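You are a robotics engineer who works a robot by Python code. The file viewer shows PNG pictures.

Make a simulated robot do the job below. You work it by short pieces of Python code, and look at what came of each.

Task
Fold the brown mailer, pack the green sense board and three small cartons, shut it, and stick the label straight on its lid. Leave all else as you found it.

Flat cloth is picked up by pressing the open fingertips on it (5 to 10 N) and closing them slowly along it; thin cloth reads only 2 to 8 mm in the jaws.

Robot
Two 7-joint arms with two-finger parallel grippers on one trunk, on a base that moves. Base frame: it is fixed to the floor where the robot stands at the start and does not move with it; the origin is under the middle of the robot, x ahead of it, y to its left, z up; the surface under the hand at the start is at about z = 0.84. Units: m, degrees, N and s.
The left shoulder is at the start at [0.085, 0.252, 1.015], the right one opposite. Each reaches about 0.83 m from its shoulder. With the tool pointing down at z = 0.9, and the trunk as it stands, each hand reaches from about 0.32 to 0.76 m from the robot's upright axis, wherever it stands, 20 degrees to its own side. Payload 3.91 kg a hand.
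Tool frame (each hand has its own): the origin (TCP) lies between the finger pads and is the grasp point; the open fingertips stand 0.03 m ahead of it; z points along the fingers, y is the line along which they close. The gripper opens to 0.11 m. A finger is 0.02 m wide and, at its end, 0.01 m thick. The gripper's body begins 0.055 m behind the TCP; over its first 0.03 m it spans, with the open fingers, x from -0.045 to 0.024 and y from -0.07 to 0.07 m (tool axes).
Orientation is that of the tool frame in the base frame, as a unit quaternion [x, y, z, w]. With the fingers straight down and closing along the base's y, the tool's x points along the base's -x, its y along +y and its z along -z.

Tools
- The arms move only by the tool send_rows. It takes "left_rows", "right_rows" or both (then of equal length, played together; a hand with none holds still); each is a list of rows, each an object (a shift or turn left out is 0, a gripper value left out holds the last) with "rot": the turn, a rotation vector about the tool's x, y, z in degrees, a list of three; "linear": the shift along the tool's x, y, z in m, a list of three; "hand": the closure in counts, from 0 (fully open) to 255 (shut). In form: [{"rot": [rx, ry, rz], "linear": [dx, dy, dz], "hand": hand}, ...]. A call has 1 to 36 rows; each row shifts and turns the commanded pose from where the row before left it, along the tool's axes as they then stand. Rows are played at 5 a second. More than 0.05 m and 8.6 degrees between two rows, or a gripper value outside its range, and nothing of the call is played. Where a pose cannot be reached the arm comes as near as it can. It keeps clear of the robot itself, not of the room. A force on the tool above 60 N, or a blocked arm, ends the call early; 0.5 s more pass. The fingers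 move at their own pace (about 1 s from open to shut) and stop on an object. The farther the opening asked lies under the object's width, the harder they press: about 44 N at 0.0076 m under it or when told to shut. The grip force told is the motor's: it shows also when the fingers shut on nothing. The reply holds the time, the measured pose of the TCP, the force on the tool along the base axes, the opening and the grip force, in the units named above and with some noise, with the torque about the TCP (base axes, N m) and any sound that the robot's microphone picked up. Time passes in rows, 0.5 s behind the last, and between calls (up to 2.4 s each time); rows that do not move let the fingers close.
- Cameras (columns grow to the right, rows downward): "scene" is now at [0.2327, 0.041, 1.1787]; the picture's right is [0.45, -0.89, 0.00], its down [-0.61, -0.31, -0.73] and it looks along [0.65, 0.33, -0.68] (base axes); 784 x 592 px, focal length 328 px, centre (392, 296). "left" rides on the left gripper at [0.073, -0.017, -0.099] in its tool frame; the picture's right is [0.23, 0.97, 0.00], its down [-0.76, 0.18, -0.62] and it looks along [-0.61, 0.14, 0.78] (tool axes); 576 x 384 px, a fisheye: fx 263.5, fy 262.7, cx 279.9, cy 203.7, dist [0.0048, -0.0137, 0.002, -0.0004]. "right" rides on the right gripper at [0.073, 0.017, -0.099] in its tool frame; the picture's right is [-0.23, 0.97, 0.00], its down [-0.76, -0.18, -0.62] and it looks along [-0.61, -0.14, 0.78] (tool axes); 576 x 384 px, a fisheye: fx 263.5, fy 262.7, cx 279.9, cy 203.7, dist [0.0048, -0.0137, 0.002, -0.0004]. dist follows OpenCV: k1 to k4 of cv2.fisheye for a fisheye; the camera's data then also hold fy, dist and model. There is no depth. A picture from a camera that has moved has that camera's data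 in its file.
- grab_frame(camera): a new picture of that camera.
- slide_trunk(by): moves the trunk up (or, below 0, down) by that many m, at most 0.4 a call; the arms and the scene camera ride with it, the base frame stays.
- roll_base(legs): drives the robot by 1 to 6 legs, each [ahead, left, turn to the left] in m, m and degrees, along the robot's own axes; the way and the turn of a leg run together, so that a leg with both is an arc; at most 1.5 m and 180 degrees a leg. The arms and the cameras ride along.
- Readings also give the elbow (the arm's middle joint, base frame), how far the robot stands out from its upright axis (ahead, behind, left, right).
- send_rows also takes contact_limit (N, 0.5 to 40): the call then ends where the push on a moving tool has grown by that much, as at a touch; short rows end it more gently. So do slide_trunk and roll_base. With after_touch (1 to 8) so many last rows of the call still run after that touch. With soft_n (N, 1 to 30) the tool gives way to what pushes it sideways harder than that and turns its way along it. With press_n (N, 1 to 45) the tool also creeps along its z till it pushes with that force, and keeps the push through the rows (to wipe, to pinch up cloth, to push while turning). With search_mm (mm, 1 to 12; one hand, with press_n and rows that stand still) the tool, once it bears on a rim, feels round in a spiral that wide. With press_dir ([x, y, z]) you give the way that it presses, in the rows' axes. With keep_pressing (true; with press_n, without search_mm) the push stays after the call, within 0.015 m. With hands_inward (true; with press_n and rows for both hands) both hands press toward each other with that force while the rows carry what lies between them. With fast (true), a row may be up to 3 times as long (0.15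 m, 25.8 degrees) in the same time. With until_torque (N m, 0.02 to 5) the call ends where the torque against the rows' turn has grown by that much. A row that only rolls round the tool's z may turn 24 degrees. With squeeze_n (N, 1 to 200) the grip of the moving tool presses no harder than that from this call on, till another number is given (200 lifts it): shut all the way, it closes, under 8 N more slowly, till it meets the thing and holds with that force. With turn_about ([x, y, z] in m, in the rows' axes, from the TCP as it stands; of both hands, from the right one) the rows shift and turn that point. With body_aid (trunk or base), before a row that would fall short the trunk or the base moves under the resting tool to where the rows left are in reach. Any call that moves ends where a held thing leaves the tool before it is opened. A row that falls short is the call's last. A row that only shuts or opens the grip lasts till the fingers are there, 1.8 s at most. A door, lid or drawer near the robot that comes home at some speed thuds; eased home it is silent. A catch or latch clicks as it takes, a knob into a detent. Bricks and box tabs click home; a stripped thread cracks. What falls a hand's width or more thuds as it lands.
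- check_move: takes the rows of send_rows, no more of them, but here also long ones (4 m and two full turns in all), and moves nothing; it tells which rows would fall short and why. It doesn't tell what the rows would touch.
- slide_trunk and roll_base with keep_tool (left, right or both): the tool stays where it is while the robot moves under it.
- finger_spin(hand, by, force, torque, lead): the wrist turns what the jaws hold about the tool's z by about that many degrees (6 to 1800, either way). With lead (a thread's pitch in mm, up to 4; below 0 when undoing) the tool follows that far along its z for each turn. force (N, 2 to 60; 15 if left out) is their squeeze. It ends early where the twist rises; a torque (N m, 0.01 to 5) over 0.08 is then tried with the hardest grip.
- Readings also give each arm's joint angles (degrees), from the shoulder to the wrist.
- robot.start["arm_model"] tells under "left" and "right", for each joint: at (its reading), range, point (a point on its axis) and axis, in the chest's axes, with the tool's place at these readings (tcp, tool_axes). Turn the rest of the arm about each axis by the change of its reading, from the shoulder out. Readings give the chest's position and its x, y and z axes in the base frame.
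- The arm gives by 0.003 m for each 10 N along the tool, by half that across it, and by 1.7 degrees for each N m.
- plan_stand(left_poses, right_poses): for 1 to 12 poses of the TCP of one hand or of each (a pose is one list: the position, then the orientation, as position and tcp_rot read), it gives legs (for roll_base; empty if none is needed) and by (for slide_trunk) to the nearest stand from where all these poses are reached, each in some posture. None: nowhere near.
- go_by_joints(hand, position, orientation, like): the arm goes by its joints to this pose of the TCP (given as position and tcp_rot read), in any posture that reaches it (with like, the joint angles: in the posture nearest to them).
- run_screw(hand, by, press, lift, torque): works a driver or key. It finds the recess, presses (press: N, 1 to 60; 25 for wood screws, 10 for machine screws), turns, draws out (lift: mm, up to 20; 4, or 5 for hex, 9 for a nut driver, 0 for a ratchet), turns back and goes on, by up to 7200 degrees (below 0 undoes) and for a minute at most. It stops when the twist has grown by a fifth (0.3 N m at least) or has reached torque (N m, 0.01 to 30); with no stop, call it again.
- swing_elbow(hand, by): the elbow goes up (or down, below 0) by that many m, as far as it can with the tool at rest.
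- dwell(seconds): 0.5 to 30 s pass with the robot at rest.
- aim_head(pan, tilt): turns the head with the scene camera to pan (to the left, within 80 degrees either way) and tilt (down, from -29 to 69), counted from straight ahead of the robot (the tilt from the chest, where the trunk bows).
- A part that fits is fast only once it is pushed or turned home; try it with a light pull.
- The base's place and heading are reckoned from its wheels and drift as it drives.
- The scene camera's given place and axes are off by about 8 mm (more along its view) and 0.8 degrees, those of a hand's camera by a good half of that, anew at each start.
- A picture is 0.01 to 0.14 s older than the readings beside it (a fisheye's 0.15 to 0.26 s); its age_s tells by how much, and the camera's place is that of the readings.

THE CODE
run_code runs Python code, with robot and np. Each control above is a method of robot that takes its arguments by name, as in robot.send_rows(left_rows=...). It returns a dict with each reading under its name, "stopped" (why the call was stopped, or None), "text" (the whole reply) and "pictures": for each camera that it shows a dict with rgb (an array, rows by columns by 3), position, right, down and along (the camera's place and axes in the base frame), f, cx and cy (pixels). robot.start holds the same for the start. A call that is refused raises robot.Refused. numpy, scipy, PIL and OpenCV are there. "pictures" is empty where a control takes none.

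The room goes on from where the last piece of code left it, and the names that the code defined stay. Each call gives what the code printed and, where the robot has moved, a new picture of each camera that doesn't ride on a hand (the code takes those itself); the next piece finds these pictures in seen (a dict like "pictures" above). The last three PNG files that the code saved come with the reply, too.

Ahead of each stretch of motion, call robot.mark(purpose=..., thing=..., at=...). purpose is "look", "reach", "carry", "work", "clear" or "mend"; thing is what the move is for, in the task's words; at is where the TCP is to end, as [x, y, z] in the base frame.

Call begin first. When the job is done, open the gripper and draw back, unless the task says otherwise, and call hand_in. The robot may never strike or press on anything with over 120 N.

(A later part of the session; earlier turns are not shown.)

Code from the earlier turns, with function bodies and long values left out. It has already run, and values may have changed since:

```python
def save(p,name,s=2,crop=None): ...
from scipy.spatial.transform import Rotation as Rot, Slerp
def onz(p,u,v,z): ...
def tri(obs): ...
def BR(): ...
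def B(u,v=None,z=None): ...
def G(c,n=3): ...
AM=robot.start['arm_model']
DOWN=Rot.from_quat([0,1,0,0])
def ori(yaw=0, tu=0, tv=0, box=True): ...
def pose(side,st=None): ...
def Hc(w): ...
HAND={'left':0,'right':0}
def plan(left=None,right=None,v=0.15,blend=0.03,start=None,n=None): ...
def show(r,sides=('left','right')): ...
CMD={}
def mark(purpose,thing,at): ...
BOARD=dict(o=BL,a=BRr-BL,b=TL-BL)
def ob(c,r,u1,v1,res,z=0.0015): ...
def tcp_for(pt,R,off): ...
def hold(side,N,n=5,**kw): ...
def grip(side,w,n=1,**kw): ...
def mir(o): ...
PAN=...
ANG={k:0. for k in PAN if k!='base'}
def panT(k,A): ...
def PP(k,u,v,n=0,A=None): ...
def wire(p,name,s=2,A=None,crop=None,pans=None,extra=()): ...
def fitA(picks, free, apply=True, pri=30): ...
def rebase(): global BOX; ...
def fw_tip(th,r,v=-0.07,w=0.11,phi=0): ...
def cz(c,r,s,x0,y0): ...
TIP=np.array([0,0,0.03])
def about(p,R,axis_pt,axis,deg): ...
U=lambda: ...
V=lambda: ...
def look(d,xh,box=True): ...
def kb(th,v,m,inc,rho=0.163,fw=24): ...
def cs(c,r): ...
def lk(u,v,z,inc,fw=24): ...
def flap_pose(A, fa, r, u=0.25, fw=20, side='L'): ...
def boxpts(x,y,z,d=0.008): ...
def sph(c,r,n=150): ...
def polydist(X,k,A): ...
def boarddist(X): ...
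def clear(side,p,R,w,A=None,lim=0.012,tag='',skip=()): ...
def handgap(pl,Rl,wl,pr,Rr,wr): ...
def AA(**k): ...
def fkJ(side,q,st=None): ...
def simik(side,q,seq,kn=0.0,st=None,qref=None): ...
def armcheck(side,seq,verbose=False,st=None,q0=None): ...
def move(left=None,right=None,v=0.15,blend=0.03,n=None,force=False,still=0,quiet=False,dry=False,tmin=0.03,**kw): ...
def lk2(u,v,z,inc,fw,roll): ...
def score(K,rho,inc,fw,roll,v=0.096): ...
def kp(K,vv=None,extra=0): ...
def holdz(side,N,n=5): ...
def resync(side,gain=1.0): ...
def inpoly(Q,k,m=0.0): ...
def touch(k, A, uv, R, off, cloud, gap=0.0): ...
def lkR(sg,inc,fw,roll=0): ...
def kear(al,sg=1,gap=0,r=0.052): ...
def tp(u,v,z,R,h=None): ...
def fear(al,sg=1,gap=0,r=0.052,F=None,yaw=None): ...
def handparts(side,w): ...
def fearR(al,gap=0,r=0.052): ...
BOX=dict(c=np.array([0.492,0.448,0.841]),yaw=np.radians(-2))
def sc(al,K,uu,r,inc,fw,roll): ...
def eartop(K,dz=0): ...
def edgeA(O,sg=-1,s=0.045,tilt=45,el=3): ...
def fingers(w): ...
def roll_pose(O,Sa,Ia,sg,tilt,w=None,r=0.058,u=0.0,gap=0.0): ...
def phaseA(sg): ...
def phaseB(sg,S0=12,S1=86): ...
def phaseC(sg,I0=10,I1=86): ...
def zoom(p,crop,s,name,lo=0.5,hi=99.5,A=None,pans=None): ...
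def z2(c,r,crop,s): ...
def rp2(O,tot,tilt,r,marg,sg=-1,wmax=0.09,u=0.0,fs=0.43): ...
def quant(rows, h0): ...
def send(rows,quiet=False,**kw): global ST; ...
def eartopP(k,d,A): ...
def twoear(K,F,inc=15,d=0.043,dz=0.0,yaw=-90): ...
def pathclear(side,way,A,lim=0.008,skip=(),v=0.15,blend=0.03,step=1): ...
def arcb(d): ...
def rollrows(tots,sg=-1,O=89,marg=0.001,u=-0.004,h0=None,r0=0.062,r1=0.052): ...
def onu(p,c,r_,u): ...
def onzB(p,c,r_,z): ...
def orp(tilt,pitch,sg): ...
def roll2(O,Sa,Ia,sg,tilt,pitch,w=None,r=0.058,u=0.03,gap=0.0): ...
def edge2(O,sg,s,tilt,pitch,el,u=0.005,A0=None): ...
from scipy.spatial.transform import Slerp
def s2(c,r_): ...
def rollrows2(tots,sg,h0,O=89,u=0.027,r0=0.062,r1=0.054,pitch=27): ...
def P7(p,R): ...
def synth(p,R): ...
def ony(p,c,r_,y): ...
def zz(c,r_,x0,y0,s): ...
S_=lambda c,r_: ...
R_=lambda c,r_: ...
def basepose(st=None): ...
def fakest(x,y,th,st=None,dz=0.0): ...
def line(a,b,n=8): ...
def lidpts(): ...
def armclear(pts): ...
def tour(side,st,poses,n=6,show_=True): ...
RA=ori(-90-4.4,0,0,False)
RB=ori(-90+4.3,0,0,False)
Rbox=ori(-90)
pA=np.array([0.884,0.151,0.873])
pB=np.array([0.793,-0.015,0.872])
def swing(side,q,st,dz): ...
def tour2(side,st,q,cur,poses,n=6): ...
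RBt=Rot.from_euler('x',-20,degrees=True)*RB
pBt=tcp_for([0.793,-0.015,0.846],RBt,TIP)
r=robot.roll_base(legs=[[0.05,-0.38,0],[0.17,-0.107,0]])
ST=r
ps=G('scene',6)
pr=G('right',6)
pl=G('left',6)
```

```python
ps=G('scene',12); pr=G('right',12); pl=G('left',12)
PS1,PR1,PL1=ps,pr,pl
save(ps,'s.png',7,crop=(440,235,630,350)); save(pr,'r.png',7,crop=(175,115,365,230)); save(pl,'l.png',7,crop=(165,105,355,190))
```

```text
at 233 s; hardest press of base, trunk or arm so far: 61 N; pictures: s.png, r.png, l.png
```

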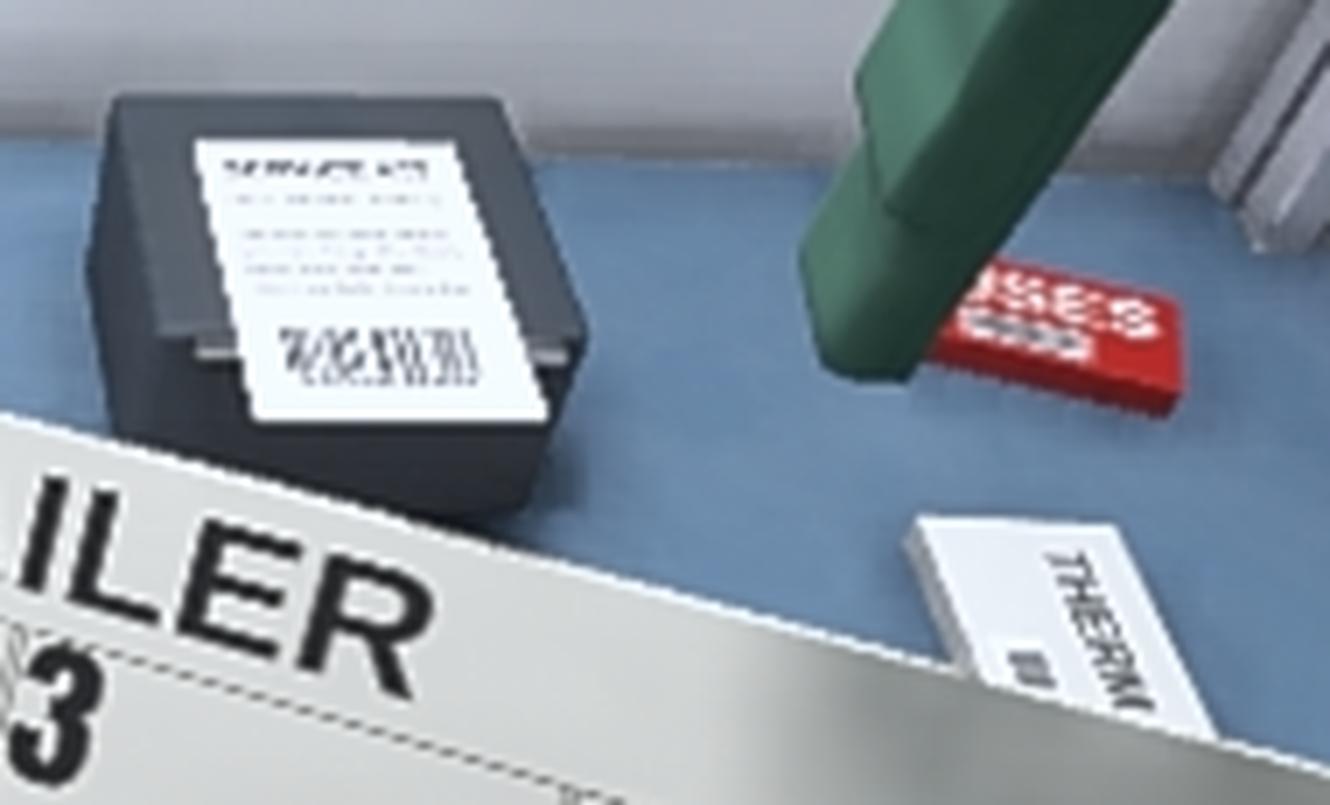

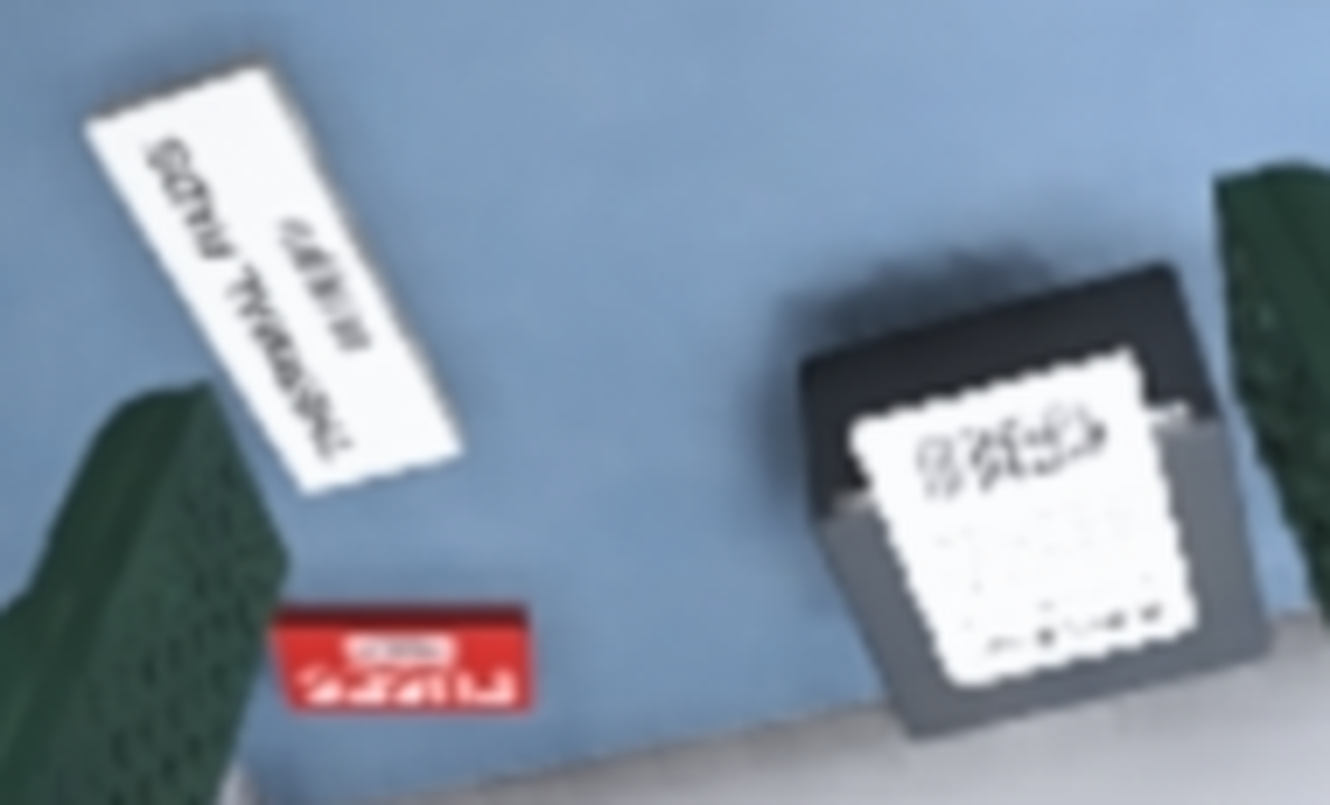

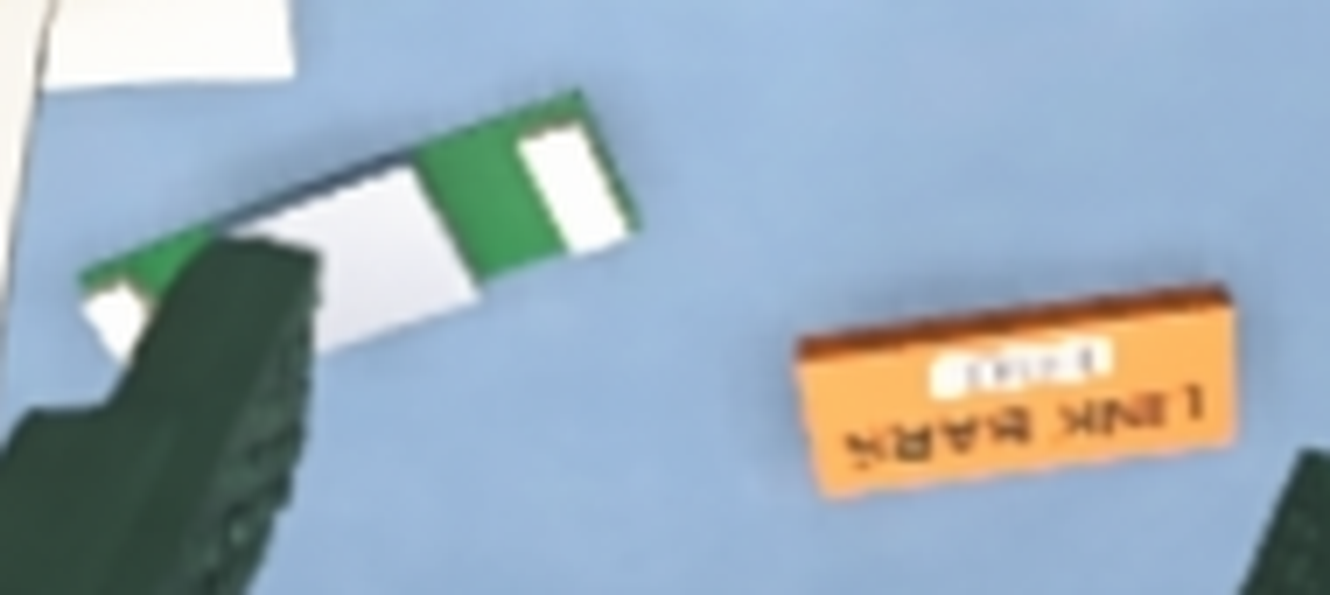

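```python
S_=lambda c,r_: (ps,*zz(c,r_,440,235,7)); R_=lambda c,r_:(pr,*zz(c,r_,175,115,7)); L_=lambda c,r_:(pl,*zz(c,r_,165,105,7))
print('label');
for nm,a,b in [('BL',(195,141),(1197,630)),('BR',(455,141),(952,692)),('FR',(550,420),(848,420)),('FL',(255,420),(1135,346)),('disp BL',(113,96),(1272,652)),('disp BR',(500,96),(912,742)),('disp FR',(587,335),(815,520)),('disp FL',(160,335),(1222,420)),('white BL',(917,517),(467,452)),('white BR',(1115,524),(305,497)),('red BR',(1180,297),(292,713)),('red FR',(1185,388),(268,627))]:
    X,e=tri([S_(*a),R_(*b)]); print(nm,X.round(3),np.round(e,4))
print('white',[onz(*R_(*a),0.853).round(3) for a in [(467,452),(305,497),(82,125),(262,62)]],[onz(*S_(*a),0.853).round(3) for a in [(917,517),(1115,524)]])
print('red',[onz(*R_(*a),0.856).round(3) for a in [(535,710),(292,713),(268,627),(530,625)]],onz(*R_(528,603),0.841).round(3))
print('disp base',onz(*R_(1170,260),0.841).round(3),onz(*R_(800,360),0.841).round(3))
print('orange',[onz(*L_(*a),0.855).round(4) for a in [(1237,442),(825,500),(795,362),(1236,304)]],onz(*L_(1228,283),0.841).round(4),onz(*L_(798,338),0.841).round(4))
print('pcb',[onz(*L_(*a),0.8425).round(4) for a in [(578,89),(643,228),(78,274)]],'can',[onz(*L_(*a),0.852).round(4) for a in [(413,165),(482,298),(225,230)]],'plate',onz(*L_(295,76),0.843).round(3))
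X,e=tri([(ps,618/2,519/2),(pr,1078/2,289/2)]); print('board TL',X.round(3),e)
X2,e=tri([(ps,1494/2,757/2),(pr,251/2,232/2)]); print('board TR',X2.round(3),e)
print('board BL',onz(ps,577/2,928/2,0.841).round(3),onz(pl,396/2,12/2,0.841).round(3))
print('box BR corner',onz(ps,246/2,866/2,0.841).round(3),onz(ps,62/2,1124/2,0.841).round(3),B(0.079,-0.127,0).round(3),B(-0.08,-0.127,0).round(3))
```

```text
label
BL [ 0.962 -0.211  0.916] [0. 0.]
BR [ 0.973 -0.29   0.913] [0.0001 0.0001]
FR [ 0.848 -0.296  0.919] [0.001 0.001]
FL [ 0.84 -0.22  0.92] [0.0004 0.0004]
disp BL [ 0.982 -0.188  0.915] [0.0006 0.0006]
disp BR [ 0.997 -0.306  0.912] [0.0005 0.0005]
disp FR [ 0.887 -0.314  0.913] [0.0011 0.0011]
disp FL [ 0.879 -0.198  0.913] [0. 0.]
white BL [ 0.885 -0.421  0.854] [0.0003 0.0003]
white BR [ 0.899 -0.485  0.842] [0.0005 0.0005]
red BR [ 1.004 -0.539  0.842] [0.0005 0.0005]
red FR [ 0.958 -0.526  0.842] [0.0023 0.0023]
white [array([ 0.886, -0.422,  0.853]), array([ 0.889, -0.479,  0.853]), array([ 0.737, -0.482,  0.853]), array([ 0.735, -0.425,  0.853])] [array([ 0.887, -0.422,  0.853]), array([ 0.889, -0.477,  0.853])]
red [array([ 1.011, -0.442,  0.856]), array([ 0.987, -0.529,  0.856]), array([ 0.941, -0.517,  0.856]), array([ 0.966, -0.429,  0.856])] [ 0.971 -0.432  0.841]
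disp base [ 0.879 -0.198  0.841] [ 0.888 -0.315  0.841]
orange [array([0.9047, 0.2186, 0.855 ]), array([0.8977, 0.0988, 0.855 ]), array([0.8459, 0.1017, 0.855 ]), array([0.8542, 0.2213, 0.855 ])] [0.8577 0.2219 0.841 ] [0.8489 0.1025 0.841 ]
pcb [array([0.7564, 0.0676, 0.8425]), array([0.8015, 0.0717, 0.8425]), array([ 0.7705, -0.0805,  0.8425])] can [array([0.7608, 0.0237, 0.852 ]), array([0.8053, 0.0268, 0.852 ]), array([ 0.7648, -0.0303,  0.852 ])] plate [0.732 0.001 0.843]
board TL [0.69  0.012 1.108] [0.0008158373561569114, 0.0008158373561565419]
board TR [ 0.575 -0.386  1.105] [0.00043934890271054417, 0.0004393489027101977]
board BL [0.548 0.054 0.841] [0.549 0.053 0.841]
box BR corner [0.565 0.324 0.841] [0.408 0.33  0.841] [0.571 0.314 0.841] [0.413 0.322 0.841]
at 233 s; hardest press of base, trunk or arm so far: 61 N; pictures: none, as the robot has not moved
```

```python
BOARD['o']=np.array([0.5485,0.0535,0.841]); BOARD['b']=np.array([0.69,0.012,1.107])-BOARD['o']; BOARD['a']=np.array([0.575-0.69,-0.386-0.012,0])
BOX['c']=BOX['c']+[-0.0055,0.009,0]; ANG.update(K=87.5,lid=2,DR=-1)
def dn(yaw,tilt=0,pitch=0):
    # closing axis yawed; tip leans toward -y (item frame) by tilt, toward +x by pitch
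    return Rot.from_euler('x',-tilt,degrees=True)*Rot.from_euler('y',-pitch,degrees=True)*Rot.from_euler('z',yaw,degrees=True)*DOWN
Z=lambda a: Rot.from_euler('z',a,degrees=True)
RBp=Z(5.4)*dn(90,10); cB=np.array([0.786,-0.0044,0.841]); gB=cB+Z(5.4).apply([0,0.014,0.004]); pBp=tcp_for(gB,RBp,TIP)
def sim(side,way,q=None,start=None,v=0.2,blend=0.03,st=None,every=2,h=None):
    st=st or ST; h0=HAND[side]
    if h is not None: HAND[side]=h
    rows,seqs=plan(way if side=='left' else None,way if side=='right' else None,v,blend,{side:start or pose(side,st)},None); HAND[side]=h0
    o=simik(side,q if q is not None else st[side+'_joint angles'],seqs[side],st=st); worst=np.array([9,9,9.]); 
    for i,(a,w) in enumerate(zip(o,seqs[side])):
        hb=boarddist(w[0]+w[1].apply(np.concatenate(list(handparts(side,0.11*(1-w[2]/255)).values())))); c=armclear(a[1]); worst=np.minimum(worst,[c[0],c[1],hb])
        if every and (i%every==0 or i==len(o)-1): print(i,w[0].round(3),a[0].round(0),'elb',a[1][3].round(2),'e%.3f'%a[2],c,round(hb,3))
    print('rows',len(o),'worst arm-board, arm-lid, hand-board',worst.round(3),'err %.3f'%max(a[2] for a in o),'q',o[-1][0].round(0))
    return o[-1][0]
wB=Hc(0.063)
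wayB=[(np.array([0.77,0.17,1.05]),Z(5.4)*dn(60,6),wB),(np.array([0.80,0.10,0.965]),RBp,wB),(pBp+RBp.apply([0,0,-0.05]),RBp,wB)]
for dz in(0.0,0.06,0.12):
    q0=swing('left',ST['left_joint angles'],ST,dz) if dz else np.array(ST['left_joint angles']); print('swing',dz,q0.round(0),fkJ('left',q0)[2][3].round(3))
    q=sim('left',wayB+[(pBp,RBp,wB)],q0,every=0)
```

```text
swing 0.0 [ 111.   54.  -56.  120.   97. -115.   39.] [0.483 0.379 1.19 ]
rows 22 worst arm-board, arm-lid, hand-board [ 0.026 -0.035  0.041] err 0.000 q [ 87.  28. -70.  80.  73. -85. 142.]
swing 0.06 [ 133.   59.  -82.  120.  103. -101.   37.] [0.451 0.393 1.252]
rows 22 worst arm-board, arm-lid, hand-board [ 0.026 -0.008  0.041] err 0.000 q [105.  29. -99.  80.  92. -68. 145.]
swing 0.12 [ 156.   57. -111.  120.  110.  -88.   33.] [0.421 0.388 1.313]
rows 22 worst arm-board, arm-lid, hand-board [0.021 0.059 0.041] err 0.000 q [ 122.   23. -127.   80.  114.  -51.  140.]
at 233 s; hardest press of base, trunk or arm so far: 61 N; pictures: none, as the robot has not moved
```

```python
TB=14; RBp=Z(5.4)*dn(90,TB); gB=cB+Z(5.4).apply([0,0.012,0.0045]); pBp=tcp_for(gB,RBp,TIP)
wayB=[(np.array([0.77,0.18,1.05]),Z(5.4)*dn(60,8),wB),(np.array([0.795,0.10,0.965]),RBp,wB),(pBp+RBp.apply([0,0,-0.045]),RBp,wB)]
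q0=swing('left',ST['left_joint angles'],ST,0.11)
q=sim('left',wayB+[(pBp,RBp,wB)],q0,every=4)
RBb=BR()*dn(90,TB); pBb=tcp_for(B(0.003,-0.005,0.0045+0.0028),RBb,TIP); hB=Hc(0.045)
wayB2=[(pBp+RBp.apply([0,0,-0.05]),RBp),(np.array([0.76,0.13,0.97]),RBp),(np.array([0.60,0.19,0.995]),RBb),(B(-0.035,-0.15,0.15),RBb),(B(-0.012,-0.0,0.135),RBb),(pBb+[0,0,0.01],RBb)]
q2=sim('left',wayB2,q,(pBp,RBp),every=3,h=hB)
C0=dict(CMD); h0=HAND['left']; CMD['left']=(pBp,RBp); HAND['left']=hB; pathclear('left',wayB2,ANG,0.02,v=0.2); CMD.update(C0); HAND['left']=h0
```

```text
0 [0.637 0.141 1.157] [ 153.   58. -107.  120.  108.  -90.   35.] elb [0.43 0.39 1.3 ] e0.000 (np.float64(0.223), np.float64(0.131)) 0.098
4 [0.672 0.151 1.129] [ 149.   55. -111.  113.  108.  -88.   52.] elb [0.44 0.38 1.3 ] e0.000 (np.float64(0.197), np.float64(0.109)) 0.089
8 [0.721 0.166 1.089] [ 143.   51. -115.  100.  109.  -83.   76.] elb [0.47 0.37 1.29] e0.000 (np.float64(0.179), np.float64(0.082)) 0.106
12 [0.77  0.176 1.047] [ 137.   47. -118.   87.  114.  -77.   99.] elb [0.5  0.35 1.27] e0.000 (np.float64(0.183), np.float64(0.063)) 0.106
16 [0.793 0.085 0.956] [ 127.   36. -120.   83.  116.  -61.  131.] elb [0.55 0.3  1.24] e0.000 (np.float64(0.095), np.float64(0.039)) 0.082
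20 [0.784 0.017 0.884] [ 120.   27. -122.   81.  112.  -52.  139.] elb [0.58 0.25 1.2 ] e0.000 (np.float64(0.032), np.float64(0.042)) 0.051
21 [0.784 0.015 0.875] [ 119.   26. -122.   81.  112.  -51.  139.] elb [0.58 0.25 1.2 ] e0.000 (np.float64(0.032), np.float64(0.043)) 0.053
rows 22 worst arm-board, arm-lid, hand-board [0.032 0.039 0.048] err 0.000 q [ 119.   26. -122.   81.  112.  -51.  139.]
0 [0.784 0.017 0.883] [ 120.   27. -122.   81.  112.  -52.  139.] elb [0.58 0.25 1.2 ] e0.000 (np.float64(0.032), np.float64(0.042)) 0.051
3 [0.779 0.045 0.931] [ 125.   32. -121.   86.  114.  -56.  138.] elb [0.56 0.28 1.23] e0.000 (np.float64(0.053), np.float64(0.042)) 0.05
6 [0.748 0.134 0.972] [ 132.   47. -123.   95.  114.  -62.  131.] elb [0.5  0.35 1.25] e0.000 (np.float64(0.123), np.float64(0.03)) 0.083
9 [0.644 0.173 0.988] [ 142.   65. -127.  117.  107.  -66.  132.] elb [0.42 0.41 1.24] e0.000 (np.float64(0.162), np.float64(-0.001)) 0.085
12 [0.549 0.23  0.994] [ 151.   89. -129.  131.  101.  -81.  127.] elb [0.3  0.45 1.18] e0.000 (np.float64(0.244), np.float64(0.011)) 0.17
15 [0.46  0.299 0.991] [ 153.  117. -119.  136.   97. -102.  113.] elb [0.18 0.43 1.09] e0.000 (np.float64(0.339), np.float64(0.059)) 0.26
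18 [0.471 0.405 0.981] [ 152.  117. -117.  117.   93. -106.   92.] elb [0.18 0.43 1.09] e0.000 (np.float64(0.354), np.float64(0.052)) 0.344
21 [0.489 0.455 0.931] [ 152.  114. -125.  103.   90.  -98.   82.] elb [0.19 0.43 1.09] e0.000 (np.float64(0.354), np.float64(0.032)) 0.368
24 [0.496 0.456 0.887] [ 153.  112. -134.  100.   89.  -90.   80.] elb [0.2  0.44 1.09] e0.000 (np.float64(0.354), np.float64(0.014)) 0.355
rows 25 worst arm-board, arm-lid, hand-board [ 0.032 -0.001  0.048] err 0.000 q [ 153.  112. -134.  100.   89.  -90.   80.]
0 [ 0.312 -0.422  0.042] left f+/table 10, f-/table 10
1 [ 0.312 -0.418  0.056] left clear
2 [ 0.311 -0.412  0.075] left clear
3 [ 0.306 -0.394  0.09 ] left clear
4 [ 0.298 -0.365  0.104] left clear
5 [ 0.289 -0.332  0.119] left clear
6 [ 0.27  -0.307  0.131] left clear
7 [ 0.235 -0.295  0.136] left clear
8 [ 0.2   -0.284  0.142] left clear
9 [ 0.165 -0.272  0.147] left clear
10 [ 0.129 -0.261  0.152] left body/DR 18
11 [ 0.097 -0.242  0.153] left body/DR 3
12 [ 0.066 -0.221  0.153] left f-/DR 14, body/T 17, body/DR 2
13 [ 0.036 -0.199  0.152] left f-/DR 10, body/lid 18, body/T 17, body/DR 2
14 [ 0.005 -0.178  0.151] left body/lid 9, body/T 9, body/DR 9
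15 [-0.025 -0.156  0.15 ] left clear
16 [-0.031 -0.124  0.147] left clear
17 [-0.025 -0.087  0.144] left clear
18 [-0.02 -0.05  0.14] left clear
19 [-0.014 -0.014  0.136] left clear
20 [-0.009  0.     0.116] left clear
21 [-0.004  0.001  0.09 ] left body/lid 17
22 [-0.001  0.002  0.069] left body/lid 14, body/DL 20
23 [0.002 0.002 0.055] left body/lid 11, body/DL 19, wrist/DL 20
24 [0.003 0.002 0.046] left f+/table 15, f+/base 14, f-/table 15, f-/base 14, body/F 18, body/K 13, body/lid 10, body/DL 19, wrist/DL 15
at 233 s; hardest press of base, trunk or arm so far: 61 N; pictures: none, as the robot has not moved
```

```python
mark('reach','green sense board',pBp)
r=robot.swing_elbow(hand='left',by=0.11); ST=r; show(r,['left']); print(r['left_elbow']); resync('left')
sim('left',wayB,every=0)
r=move(left=wayB,v=0.2,still=1)
pl=G('left',6); save(pl,'l.png',2); ps=G('scene',3); save(ps,'s.png',1.5)
```

```text
left p [0.6345, 0.1395, 1.1598] B [ 0.1567 -0.3067  0.3188] F [-0.4, -0.6, -0.3] T [0.02, 0.0, 0.01] w 0.0792 g 0.1 q [149.5, 58.2, -102.3, 120.3, 107.6, -92.3, 34.1]
   >> hardest press of base, trunk or arm so far: 61 N | stops so far: 2, the hardest at 63 N
[0.4306, 0.3897, 1.2963]
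rows 21 worst arm-board, arm-lid, hand-board [0.04  0.029 0.048] err 0.000 q [ 121.   30. -117.   84.  110.  -57.  140.]
left p [0.7813, 0.0263, 0.9187] B [ 0.309  -0.4124  0.0777] F [0.8, 0.1, -0.6] T [0.0, 0.0, 0.01] w 0.0632 g 0.1 q [121.5, 30.2, -117.8, 84.5, 110.3, -57.0, 140.5]
   >> left joints allow a turn about the tool's z of: [310.0, -40.0] | hardest press of base, trunk or arm so far: 61 N | stops so far: 2, the hardest at 63 N
   err left [-1.9  0.6  0.4] mm [0.2 0.  0.1] elbow [0.5671, 0.2713, 1.2125]
at 240 s; hardest press of base, trunk or arm so far: 61 N; pictures: scene, l.png, s.png
```

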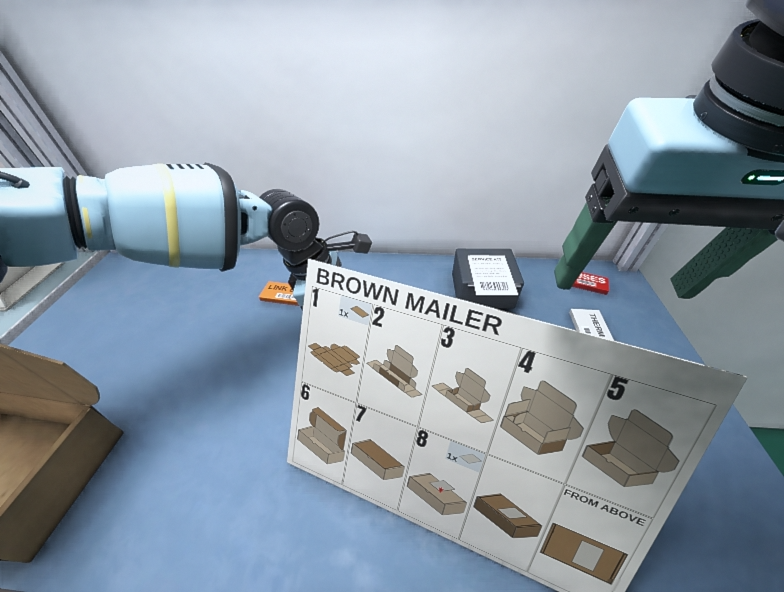

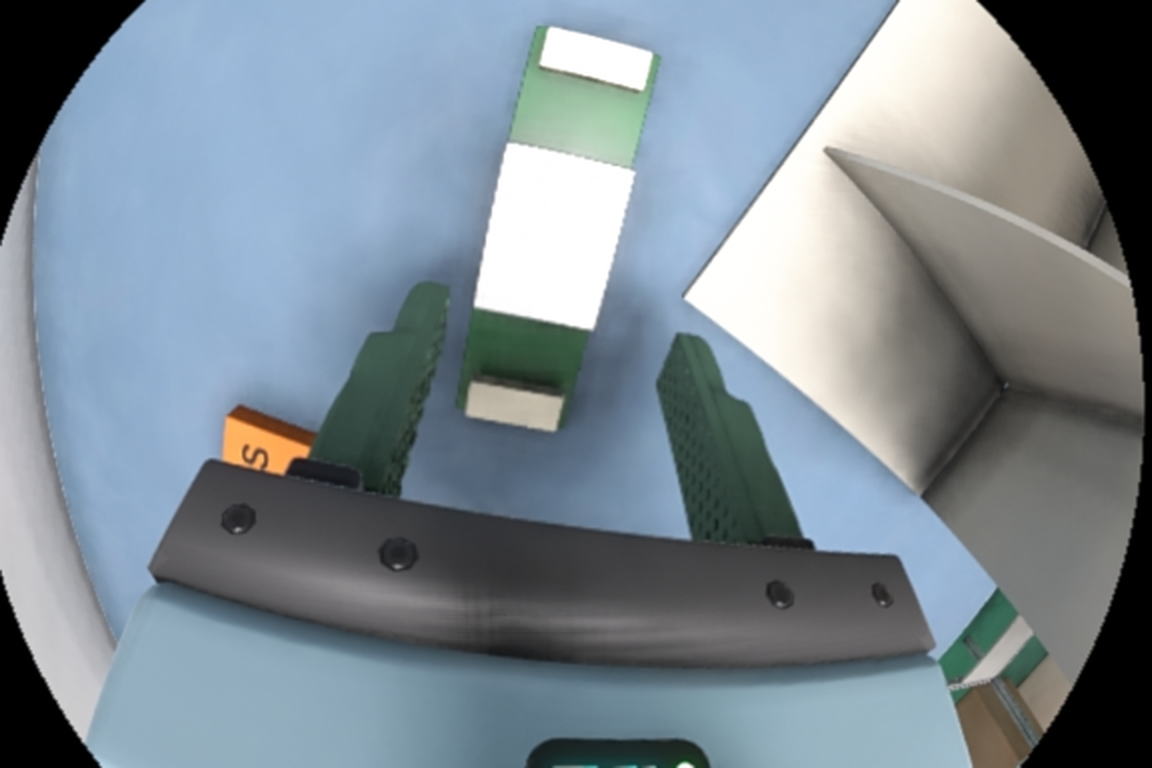

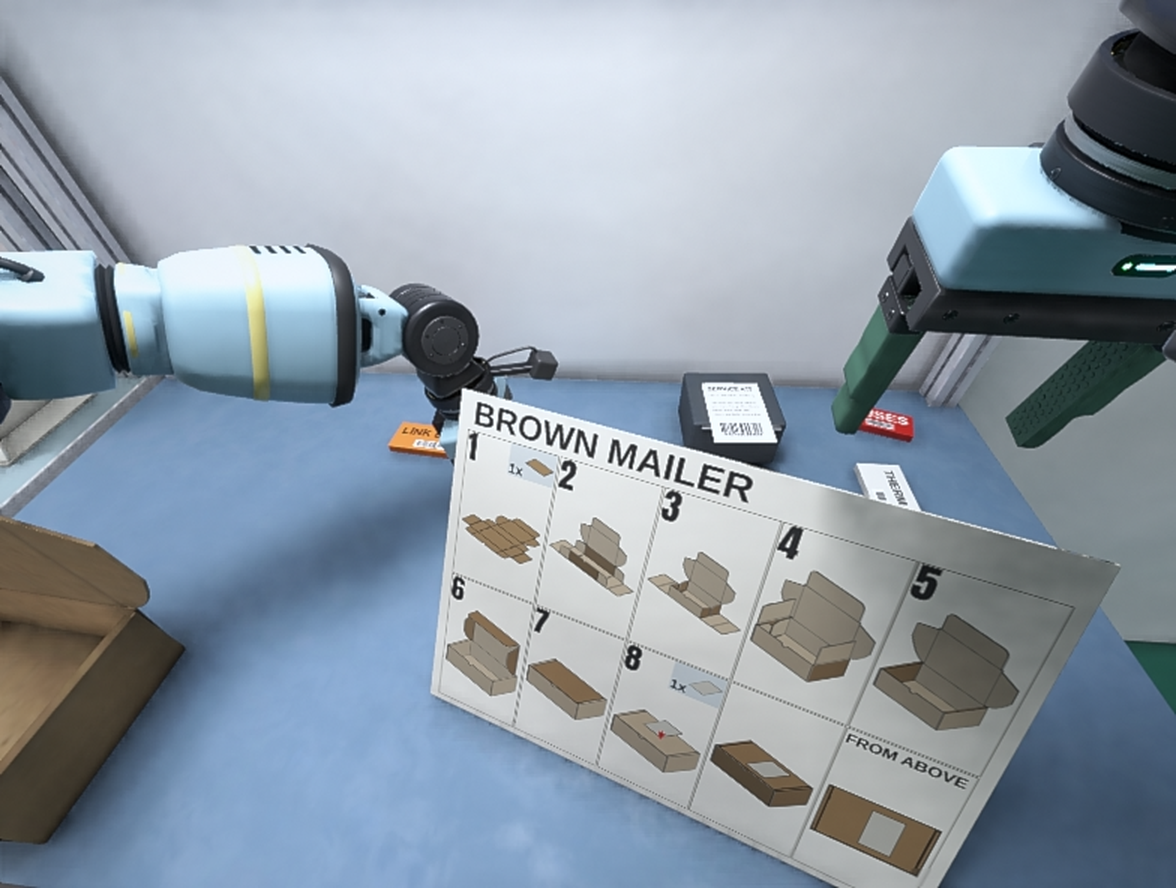

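```python
c=np.array([onz(pl,a/2,b/2,0.852) for a,b in [(508,142),(635,170),(593,330),(474,307)]]); print(c.round(4))
e=np.array([onz(pl,a/2,b/2,0.8425) for a,b in [(537,26),(661,56),(565,429),(457,405)]]); print(e.round(4))
cB=np.r_[c[:,:2].mean(0),0.841]; d_=(e[2]+e[3]-e[0]-e[1])/2; yB=np.degrees(np.arctan2(-d_[0],d_[1])); print(cB,e.mean(0),yB,np.linalg.norm(d_))
assert np.linalg.norm(cB[:2]-[0.786,-0.0044])<0.006 and abs(yB-5.4)<3
RBp=Z(yB)*dn(90,TB); gB=cB+Z(yB).apply([0,0.012,0.0045]); pBp=tcp_for(gB,RBp,TIP)
r=move(left=[(pBp,RBp,wB)],v=0.08)
r=grip('left',0.0,2,squeeze_n=12)
pl=G('left',4); save(pl,'l.png',2)
```

```text
[[ 0.8162 -0.0316  0.852 ]
 [ 0.7728 -0.0362  0.852 ]
 [ 0.7674  0.0228  0.852 ]
 [ 0.8106  0.0271  0.852 ]]
[[ 0.8208 -0.0766  0.8425]
 [ 0.7763 -0.0813  0.8425]
 [ 0.762   0.0685  0.8425]
 [ 0.807   0.0707  0.8425]]
[ 0.7918 -0.0045  0.841 ] [ 0.7915 -0.0047  0.8425] 5.409454167912245 0.14923805361570736
left p [0.7914, 0.0142, 0.8754] B [ 0.3197 -0.424   0.0344] F [-0.2, -0.4, -0.3] T [-0.01, 0.0, -0.01] w 0.0632 g 0.0 q [115.8, 26.6, -117.4, 78.7, 108.8, -54.5, 139.0]
   >> left joints allow a turn about the tool's z of: [310.0, -50.0] | hardest press of base, trunk or arm so far: 61 N | stops so far: 2, the hardest at 63 N
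   err left [ 1.5 -0.4  0.8] mm [0.1 0.1 0. ] elbow [0.579, 0.2526, 1.1849]
left p [0.7911, 0.014, 0.8754] B [ 0.3194 -0.4242  0.0344] F [0.3, -0.5, -0.2] T [-0.03, 0.0, 0.01] w 0.0444 g 9.6 q [115.8, 26.6, -117.4, 78.8, 108.7, -54.5, 139.1]
   >> left joints allow a turn about the tool's z of: [310.0, -50.0] | hardest press of base, trunk or arm so far: 61 N | stops so far: 2, the hardest at 63 N
at 242 s; hardest press of base, trunk or arm so far: 61 N; pictures: scene, l.png
```

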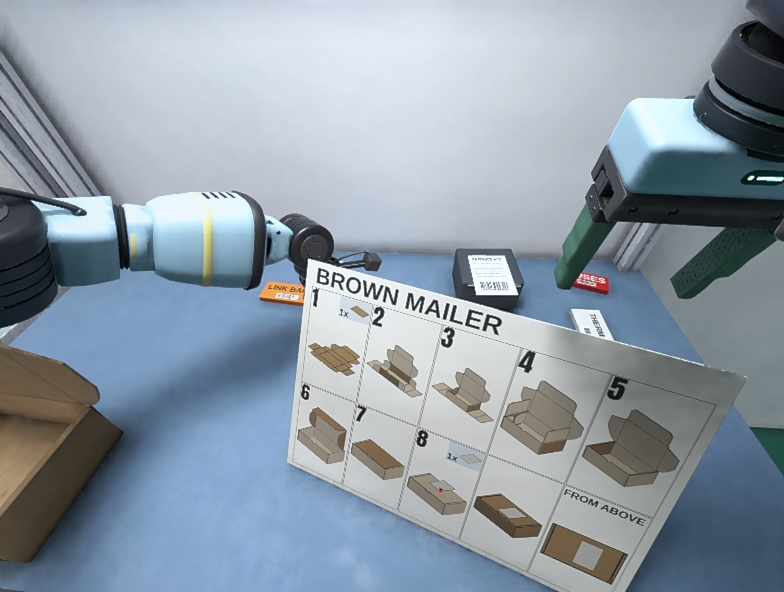

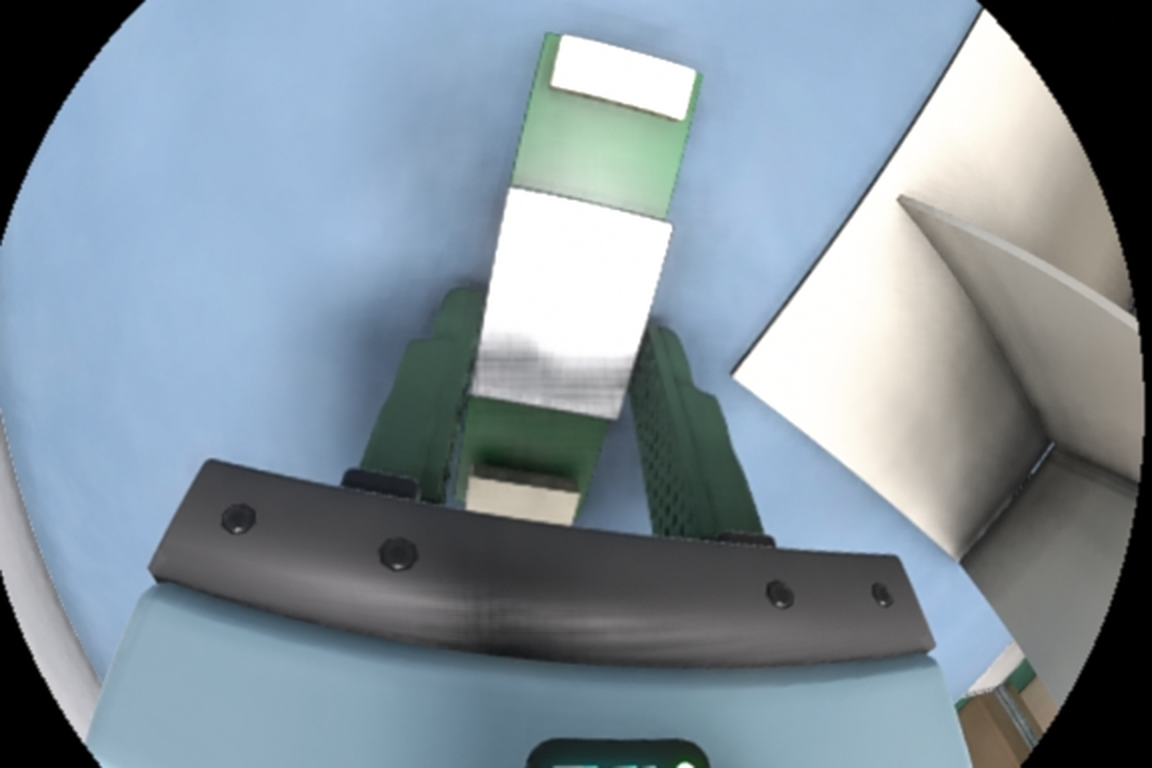

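```python
HB=HAND['left']; HAND['left']=Hc(0.0444)
wayB2=[(pBp+RBp.apply([0,0,-0.05]),RBp),(np.array([0.765,0.125,0.965]),RBp),(np.array([0.61,0.135,0.99]),RBb),(np.array([0.47,0.21,0.995]),RBb),(B(-0.03,-0.10,0.145),RBb),(B(-0.014,0.0,0.125),RBb)]
sim('left',wayB2,every=3); pathclear('left',wayB2,ANG,0.025,v=0.2); HAND['left']=HB
move(left=wayB2,v=0.2,dry=True)
```

```text
0 [0.791 0.016 0.884] [ 117.   27. -117.   79.  109.  -55.  139.] elb [0.58 0.25 1.19] e0.000 (np.float64(0.035), np.float64(0.034)) 0.056
3 [0.783 0.051 0.933] [ 122.   34. -116.   85.  111.  -59.  138.] elb [0.56 0.29 1.22] e0.000 (np.float64(0.06), np.float64(0.028)) 0.055
6 [0.735 0.127 0.97 ] [ 129.   49. -118.   98.  110.  -64.  134.] elb [0.5  0.36 1.24] e0.000 (np.float64(0.113), np.float64(0.021)) 0.067
9 [0.622 0.135 0.988] [ 137.   64. -121.  123.  104.  -66.  140.] elb [0.43 0.41 1.24] e0.000 (np.float64(0.133), np.float64(0.014)) 0.058
12 [0.519 0.184 0.993] [ 144.   87. -123.  141.   99.  -78.  138.] elb [0.31 0.45 1.19] e0.000 (np.float64(0.221), np.float64(0.053)) 0.139
15 [0.465 0.27  0.991] [ 167.  118. -131.  140.   96. -107.  120.] elb [0.2  0.43 1.06] e0.000 (np.float64(0.313), np.float64(0.057)) 0.232
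18 [0.464 0.381 0.981] [ 165.  123. -123.  122.   90. -114.   97.] elb [0.18 0.41 1.04] e0.000 (np.float64(0.354), np.float64(0.058)) 0.327
21 [0.478 0.446 0.968] [ 165.  119. -124.  108.   86. -112.   85.] elb [0.19 0.42 1.06] e0.000 (np.float64(0.354), np.float64(0.047)) 0.373
22 [0.479 0.454 0.966] [ 165.  119. -125.  106.   86. -111.   83.] elb [0.2  0.42 1.06] e0.000 (np.float64(0.354), np.float64(0.045)) 0.38
rows 23 worst arm-board, arm-lid, hand-board [0.035 0.008 0.041] err 0.021 q [ 165.  119. -125.  106.   86. -111.   83.]
0 [ 0.318 -0.422  0.043] left f+/table 11, f-/table 11
1 [ 0.318 -0.418  0.058] left clear
2 [ 0.316 -0.41   0.078] left clear
3 [ 0.309 -0.388  0.092] left clear
4 [ 0.3   -0.356  0.106] left clear
5 [ 0.289 -0.323  0.12 ] left clear
6 [ 0.258 -0.314  0.129] left clear
7 [ 0.22  -0.314  0.135] left clear
8 [ 0.182 -0.313  0.141] left clear
9 [ 0.144 -0.312  0.147] left clear
10 [ 0.108 -0.301  0.15 ] left clear
11 [ 0.074 -0.285  0.151] left clear
12 [ 0.039 -0.268  0.152] left body/DR 25
13 [ 0.004 -0.252  0.153] left body/DR 14
14 [-0.014 -0.223  0.153] left clear
15 [-0.019 -0.185  0.15 ] left clear
16 [-0.024 -0.147  0.148] left clear
17 [-0.028 -0.109  0.145] left clear
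18 [-0.026 -0.074  0.14 ] left clear
19 [-0.021 -0.046  0.134] left clear
20 [-0.018 -0.024  0.13 ] left clear
21 [-0.015 -0.009  0.127] left clear
22 [-0.014  0.     0.125] left clear
  arm left table 0.167 board 0.036 q [ 165.  119. -125.  106.   86. -111.   83.] elbow [0.197 0.425 1.059] maxerr 0.0211
  hand-board 0.041
23 rows; left hand would fall short: row 14 (row 14: joint 4 at its end (1 is at the shoulder); short by 0.004 m and 0.0 degrees; another posture of the arm reaches the last pose; with body_aid the robot looks for a place from which the rows are in reach)
at 242 s; hardest press of base, trunk or arm so far: 61 N; pictures: scene
```

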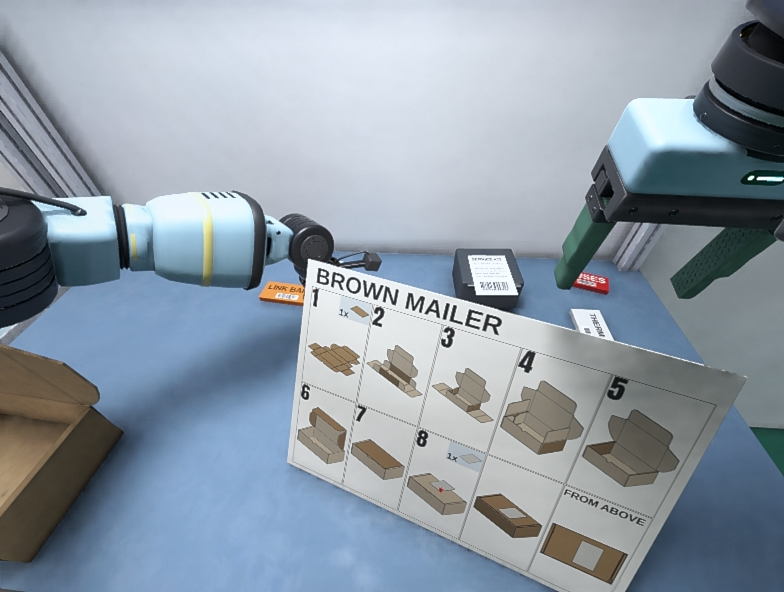

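```python
def score(side,way,q=None,start=None,h=None,v=0.2,st=None,pans=('lid','T','DR','DL','OR','OL','F'),A=None):
    st=st or ST; h0=HAND[side]; A=A or ANG
    if h is not None: HAND[side]=h
    rows,seqs=plan(way if side=='left' else None,way if side=='right' else None,v,0.03,{side:start or pose(side,st)},None); HAND[side]=h0
    o=simik(side,q if q is not None else st[side+'_joint angles'],seqs[side],st=st); m=np.full(4,9.); jm=999; rng=np.array(AM[side]['range'])
    for a,w in zip(o,seqs[side]):
        X=w[0]+w[1].apply(np.concatenate(list(handparts(side,0.11*(1-w[2]/255)).values()))[::3]); c=armclear(a[1])
        m=np.minimum(m,[c[0],c[1],boarddist(X),min(polydist(X,k,A) for k in pans)]); jm=min(jm,np.minimum(a[0]-rng[:,0],rng[:,1]-a[0]).min())
    return m.round(3),round(jm,1),round(max(a[2] for a in o),4),o[-1][0].round(0)
for t,x2,y2,z2,y1 in [(26,0.47,0.20,0.99,0.125),(26,0.48,0.19,0.975,0.115),(30,0.475,0.18,0.98,0.115),(22,0.485,0.20,0.97,0.12),(30,0.485,0.17,0.96,0.115)]:
    way=[(pBp+RBp.apply([0,0,-0.05]),RBp),(np.array([0.765,0.12,0.955]),RBp),(np.array([0.61,y1,0.965]),RBb),(np.array([x2,y2,z2]),BR()*dn(90,t)),(B(-0.02,-0.11,0.135),BR()*dn(90,18)),(B(-0.012,0.0,0.122),RBb)]
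    print(t,x2,y2,z2,score('left',way,h=Hc(0.0444)))
```

```text
26 0.47 0.2 0.99 (array([0.035, 0.005, 0.032, 0.016]), np.float64(1.5), np.float64(0.0001), array([ 141.,  112., -114.,  106.,   95.,  -98.,   83.]))
26 0.48 0.19 0.975 (array([0.035, 0.01 , 0.026, 0.012]), np.float64(2.2), np.float64(0.0001), array([ 140.,  112., -113.,  106.,   95.,  -98.,   83.]))
30 0.475 0.18 0.98 (array([0.035, 0.01 , 0.028, 0.018]), np.float64(1.9), np.float64(0.0001), array([ 139.,  112., -112.,  106.,   95.,  -97.,   83.]))
22 0.485 0.2 0.97 (array([0.035, 0.008, 0.028, 0.005]), np.float64(2.6), np.float64(0.0001), array([ 141.,  112., -114.,  106.,   95.,  -98.,   83.]))
30 0.485 0.17 0.96 (array([0.035, 0.01 , 0.027, 0.011]), np.float64(3.4), np.float64(0.0001), array([ 138.,  112., -111.,  106.,   96.,  -97.,   83.]))
at 242 s; hardest press of base, trunk or arm so far: 61 N; pictures: none, as the robot has not moved
```

```python
wayB2=[(pBp+RBp.apply([0,0,-0.05]),RBp),(np.array([0.765,0.12,0.955]),RBp),(np.array([0.61,0.115,0.965]),RBb),(np.array([0.475,0.18,0.98]),BR()*dn(90,30)),(B(-0.02,-0.11,0.135),BR()*dn(90,18)),(B(-0.012,0.0,0.122),RBb)]
mark('carry','green sense board',pBb)
r=move(left=wayB2,v=0.2,still=1)
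pl=G('left',6); ps=G('scene',3); wire(pl,'l.png',2); save(pl,'l2.png',2)
```

```text
left p [0.4809, 0.455, 0.9636] B [-0.0125  0.0007  0.1226] F [0.5, -0.1, 0.4] T [0.01, 0.0, 0.0] w 0.0444 g 8.6 q [133.5, 111.2, -109.3, 104.9, 97.0, -94.8, 82.1]
   >> left joints allow a turn about the tool's z of: [250.0, -90.0] | hardest press of base, trunk or arm so far: 61 N | stops so far: 2, the hardest at 63 N
   err left [-0.5  0.7  0.6] mm [-0.1  0.1  0. ] elbow [0.18, 0.4372, 1.1366]
at 247 s; hardest press of base, trunk or arm so far: 61 N; pictures: scene, l.png, l2.png
```

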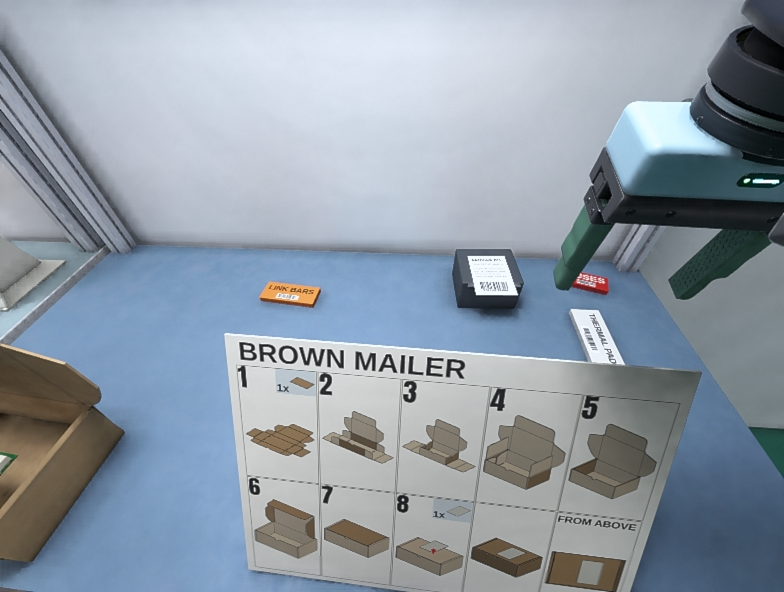

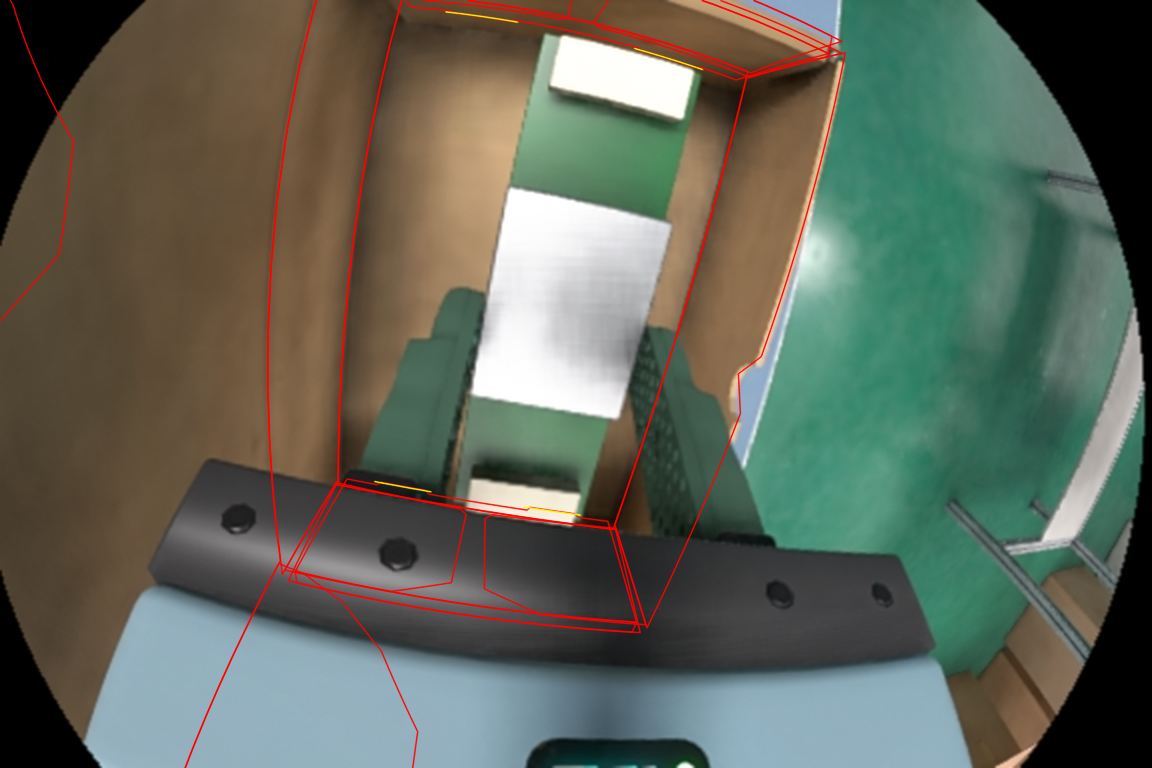

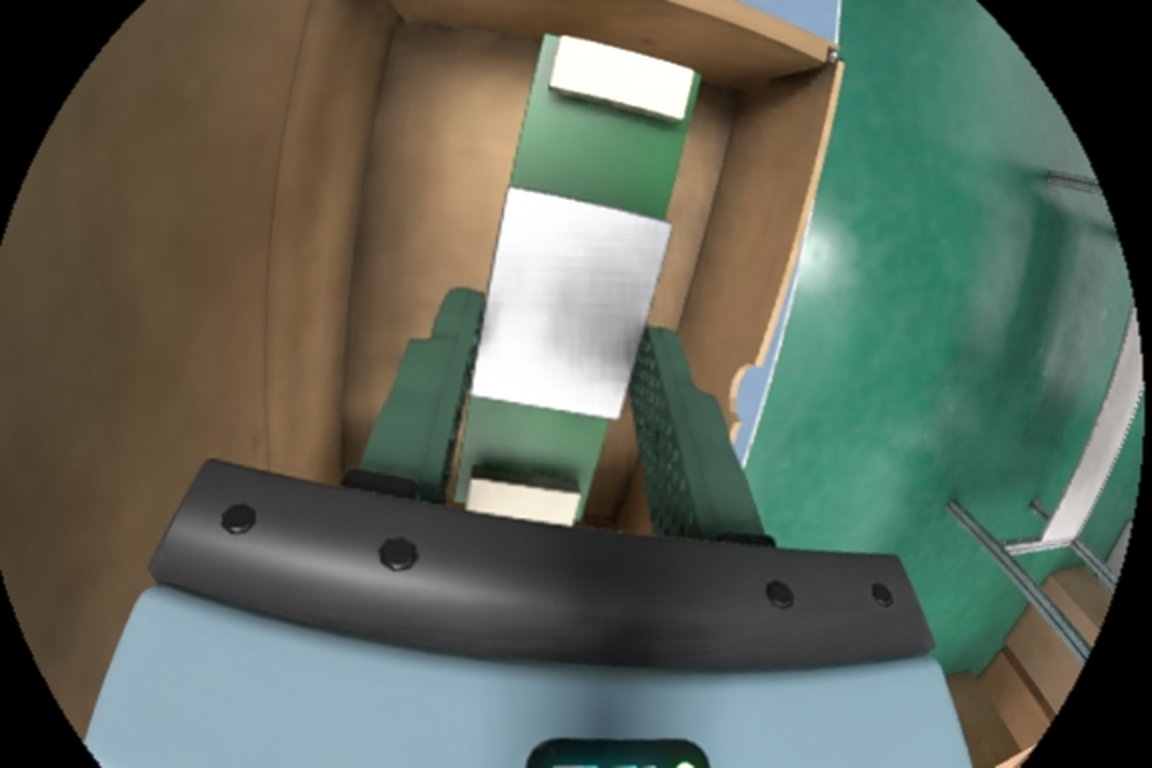

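```python
ps=G('scene',8); pr=G('right',8); PS2,PR2=ps,pr
save(ps,'s.png',2); save(pr,'r.png',2); print(ST['text'][-300:])
```

```text
1303, 1.3]
stands out: [0.423, 0.28, 0.689, 0.499]
chest position: [0.2553, -0.1319, 1.1875]
chest axes: [[0.9262, 0.0141, -0.3769], [-0.0152, 0.9999, -0.0001], [0.3768, 0.0058, 0.9263]]
head pan, tilt: [4.9, 44.9]
hardest press of base, trunk or arm so far: 61 N
stops so far: 2, the hardest at 63 N
at 247 s; hardest press of base, trunk or arm so far: 61 N; pictures: s.png, r.png
```

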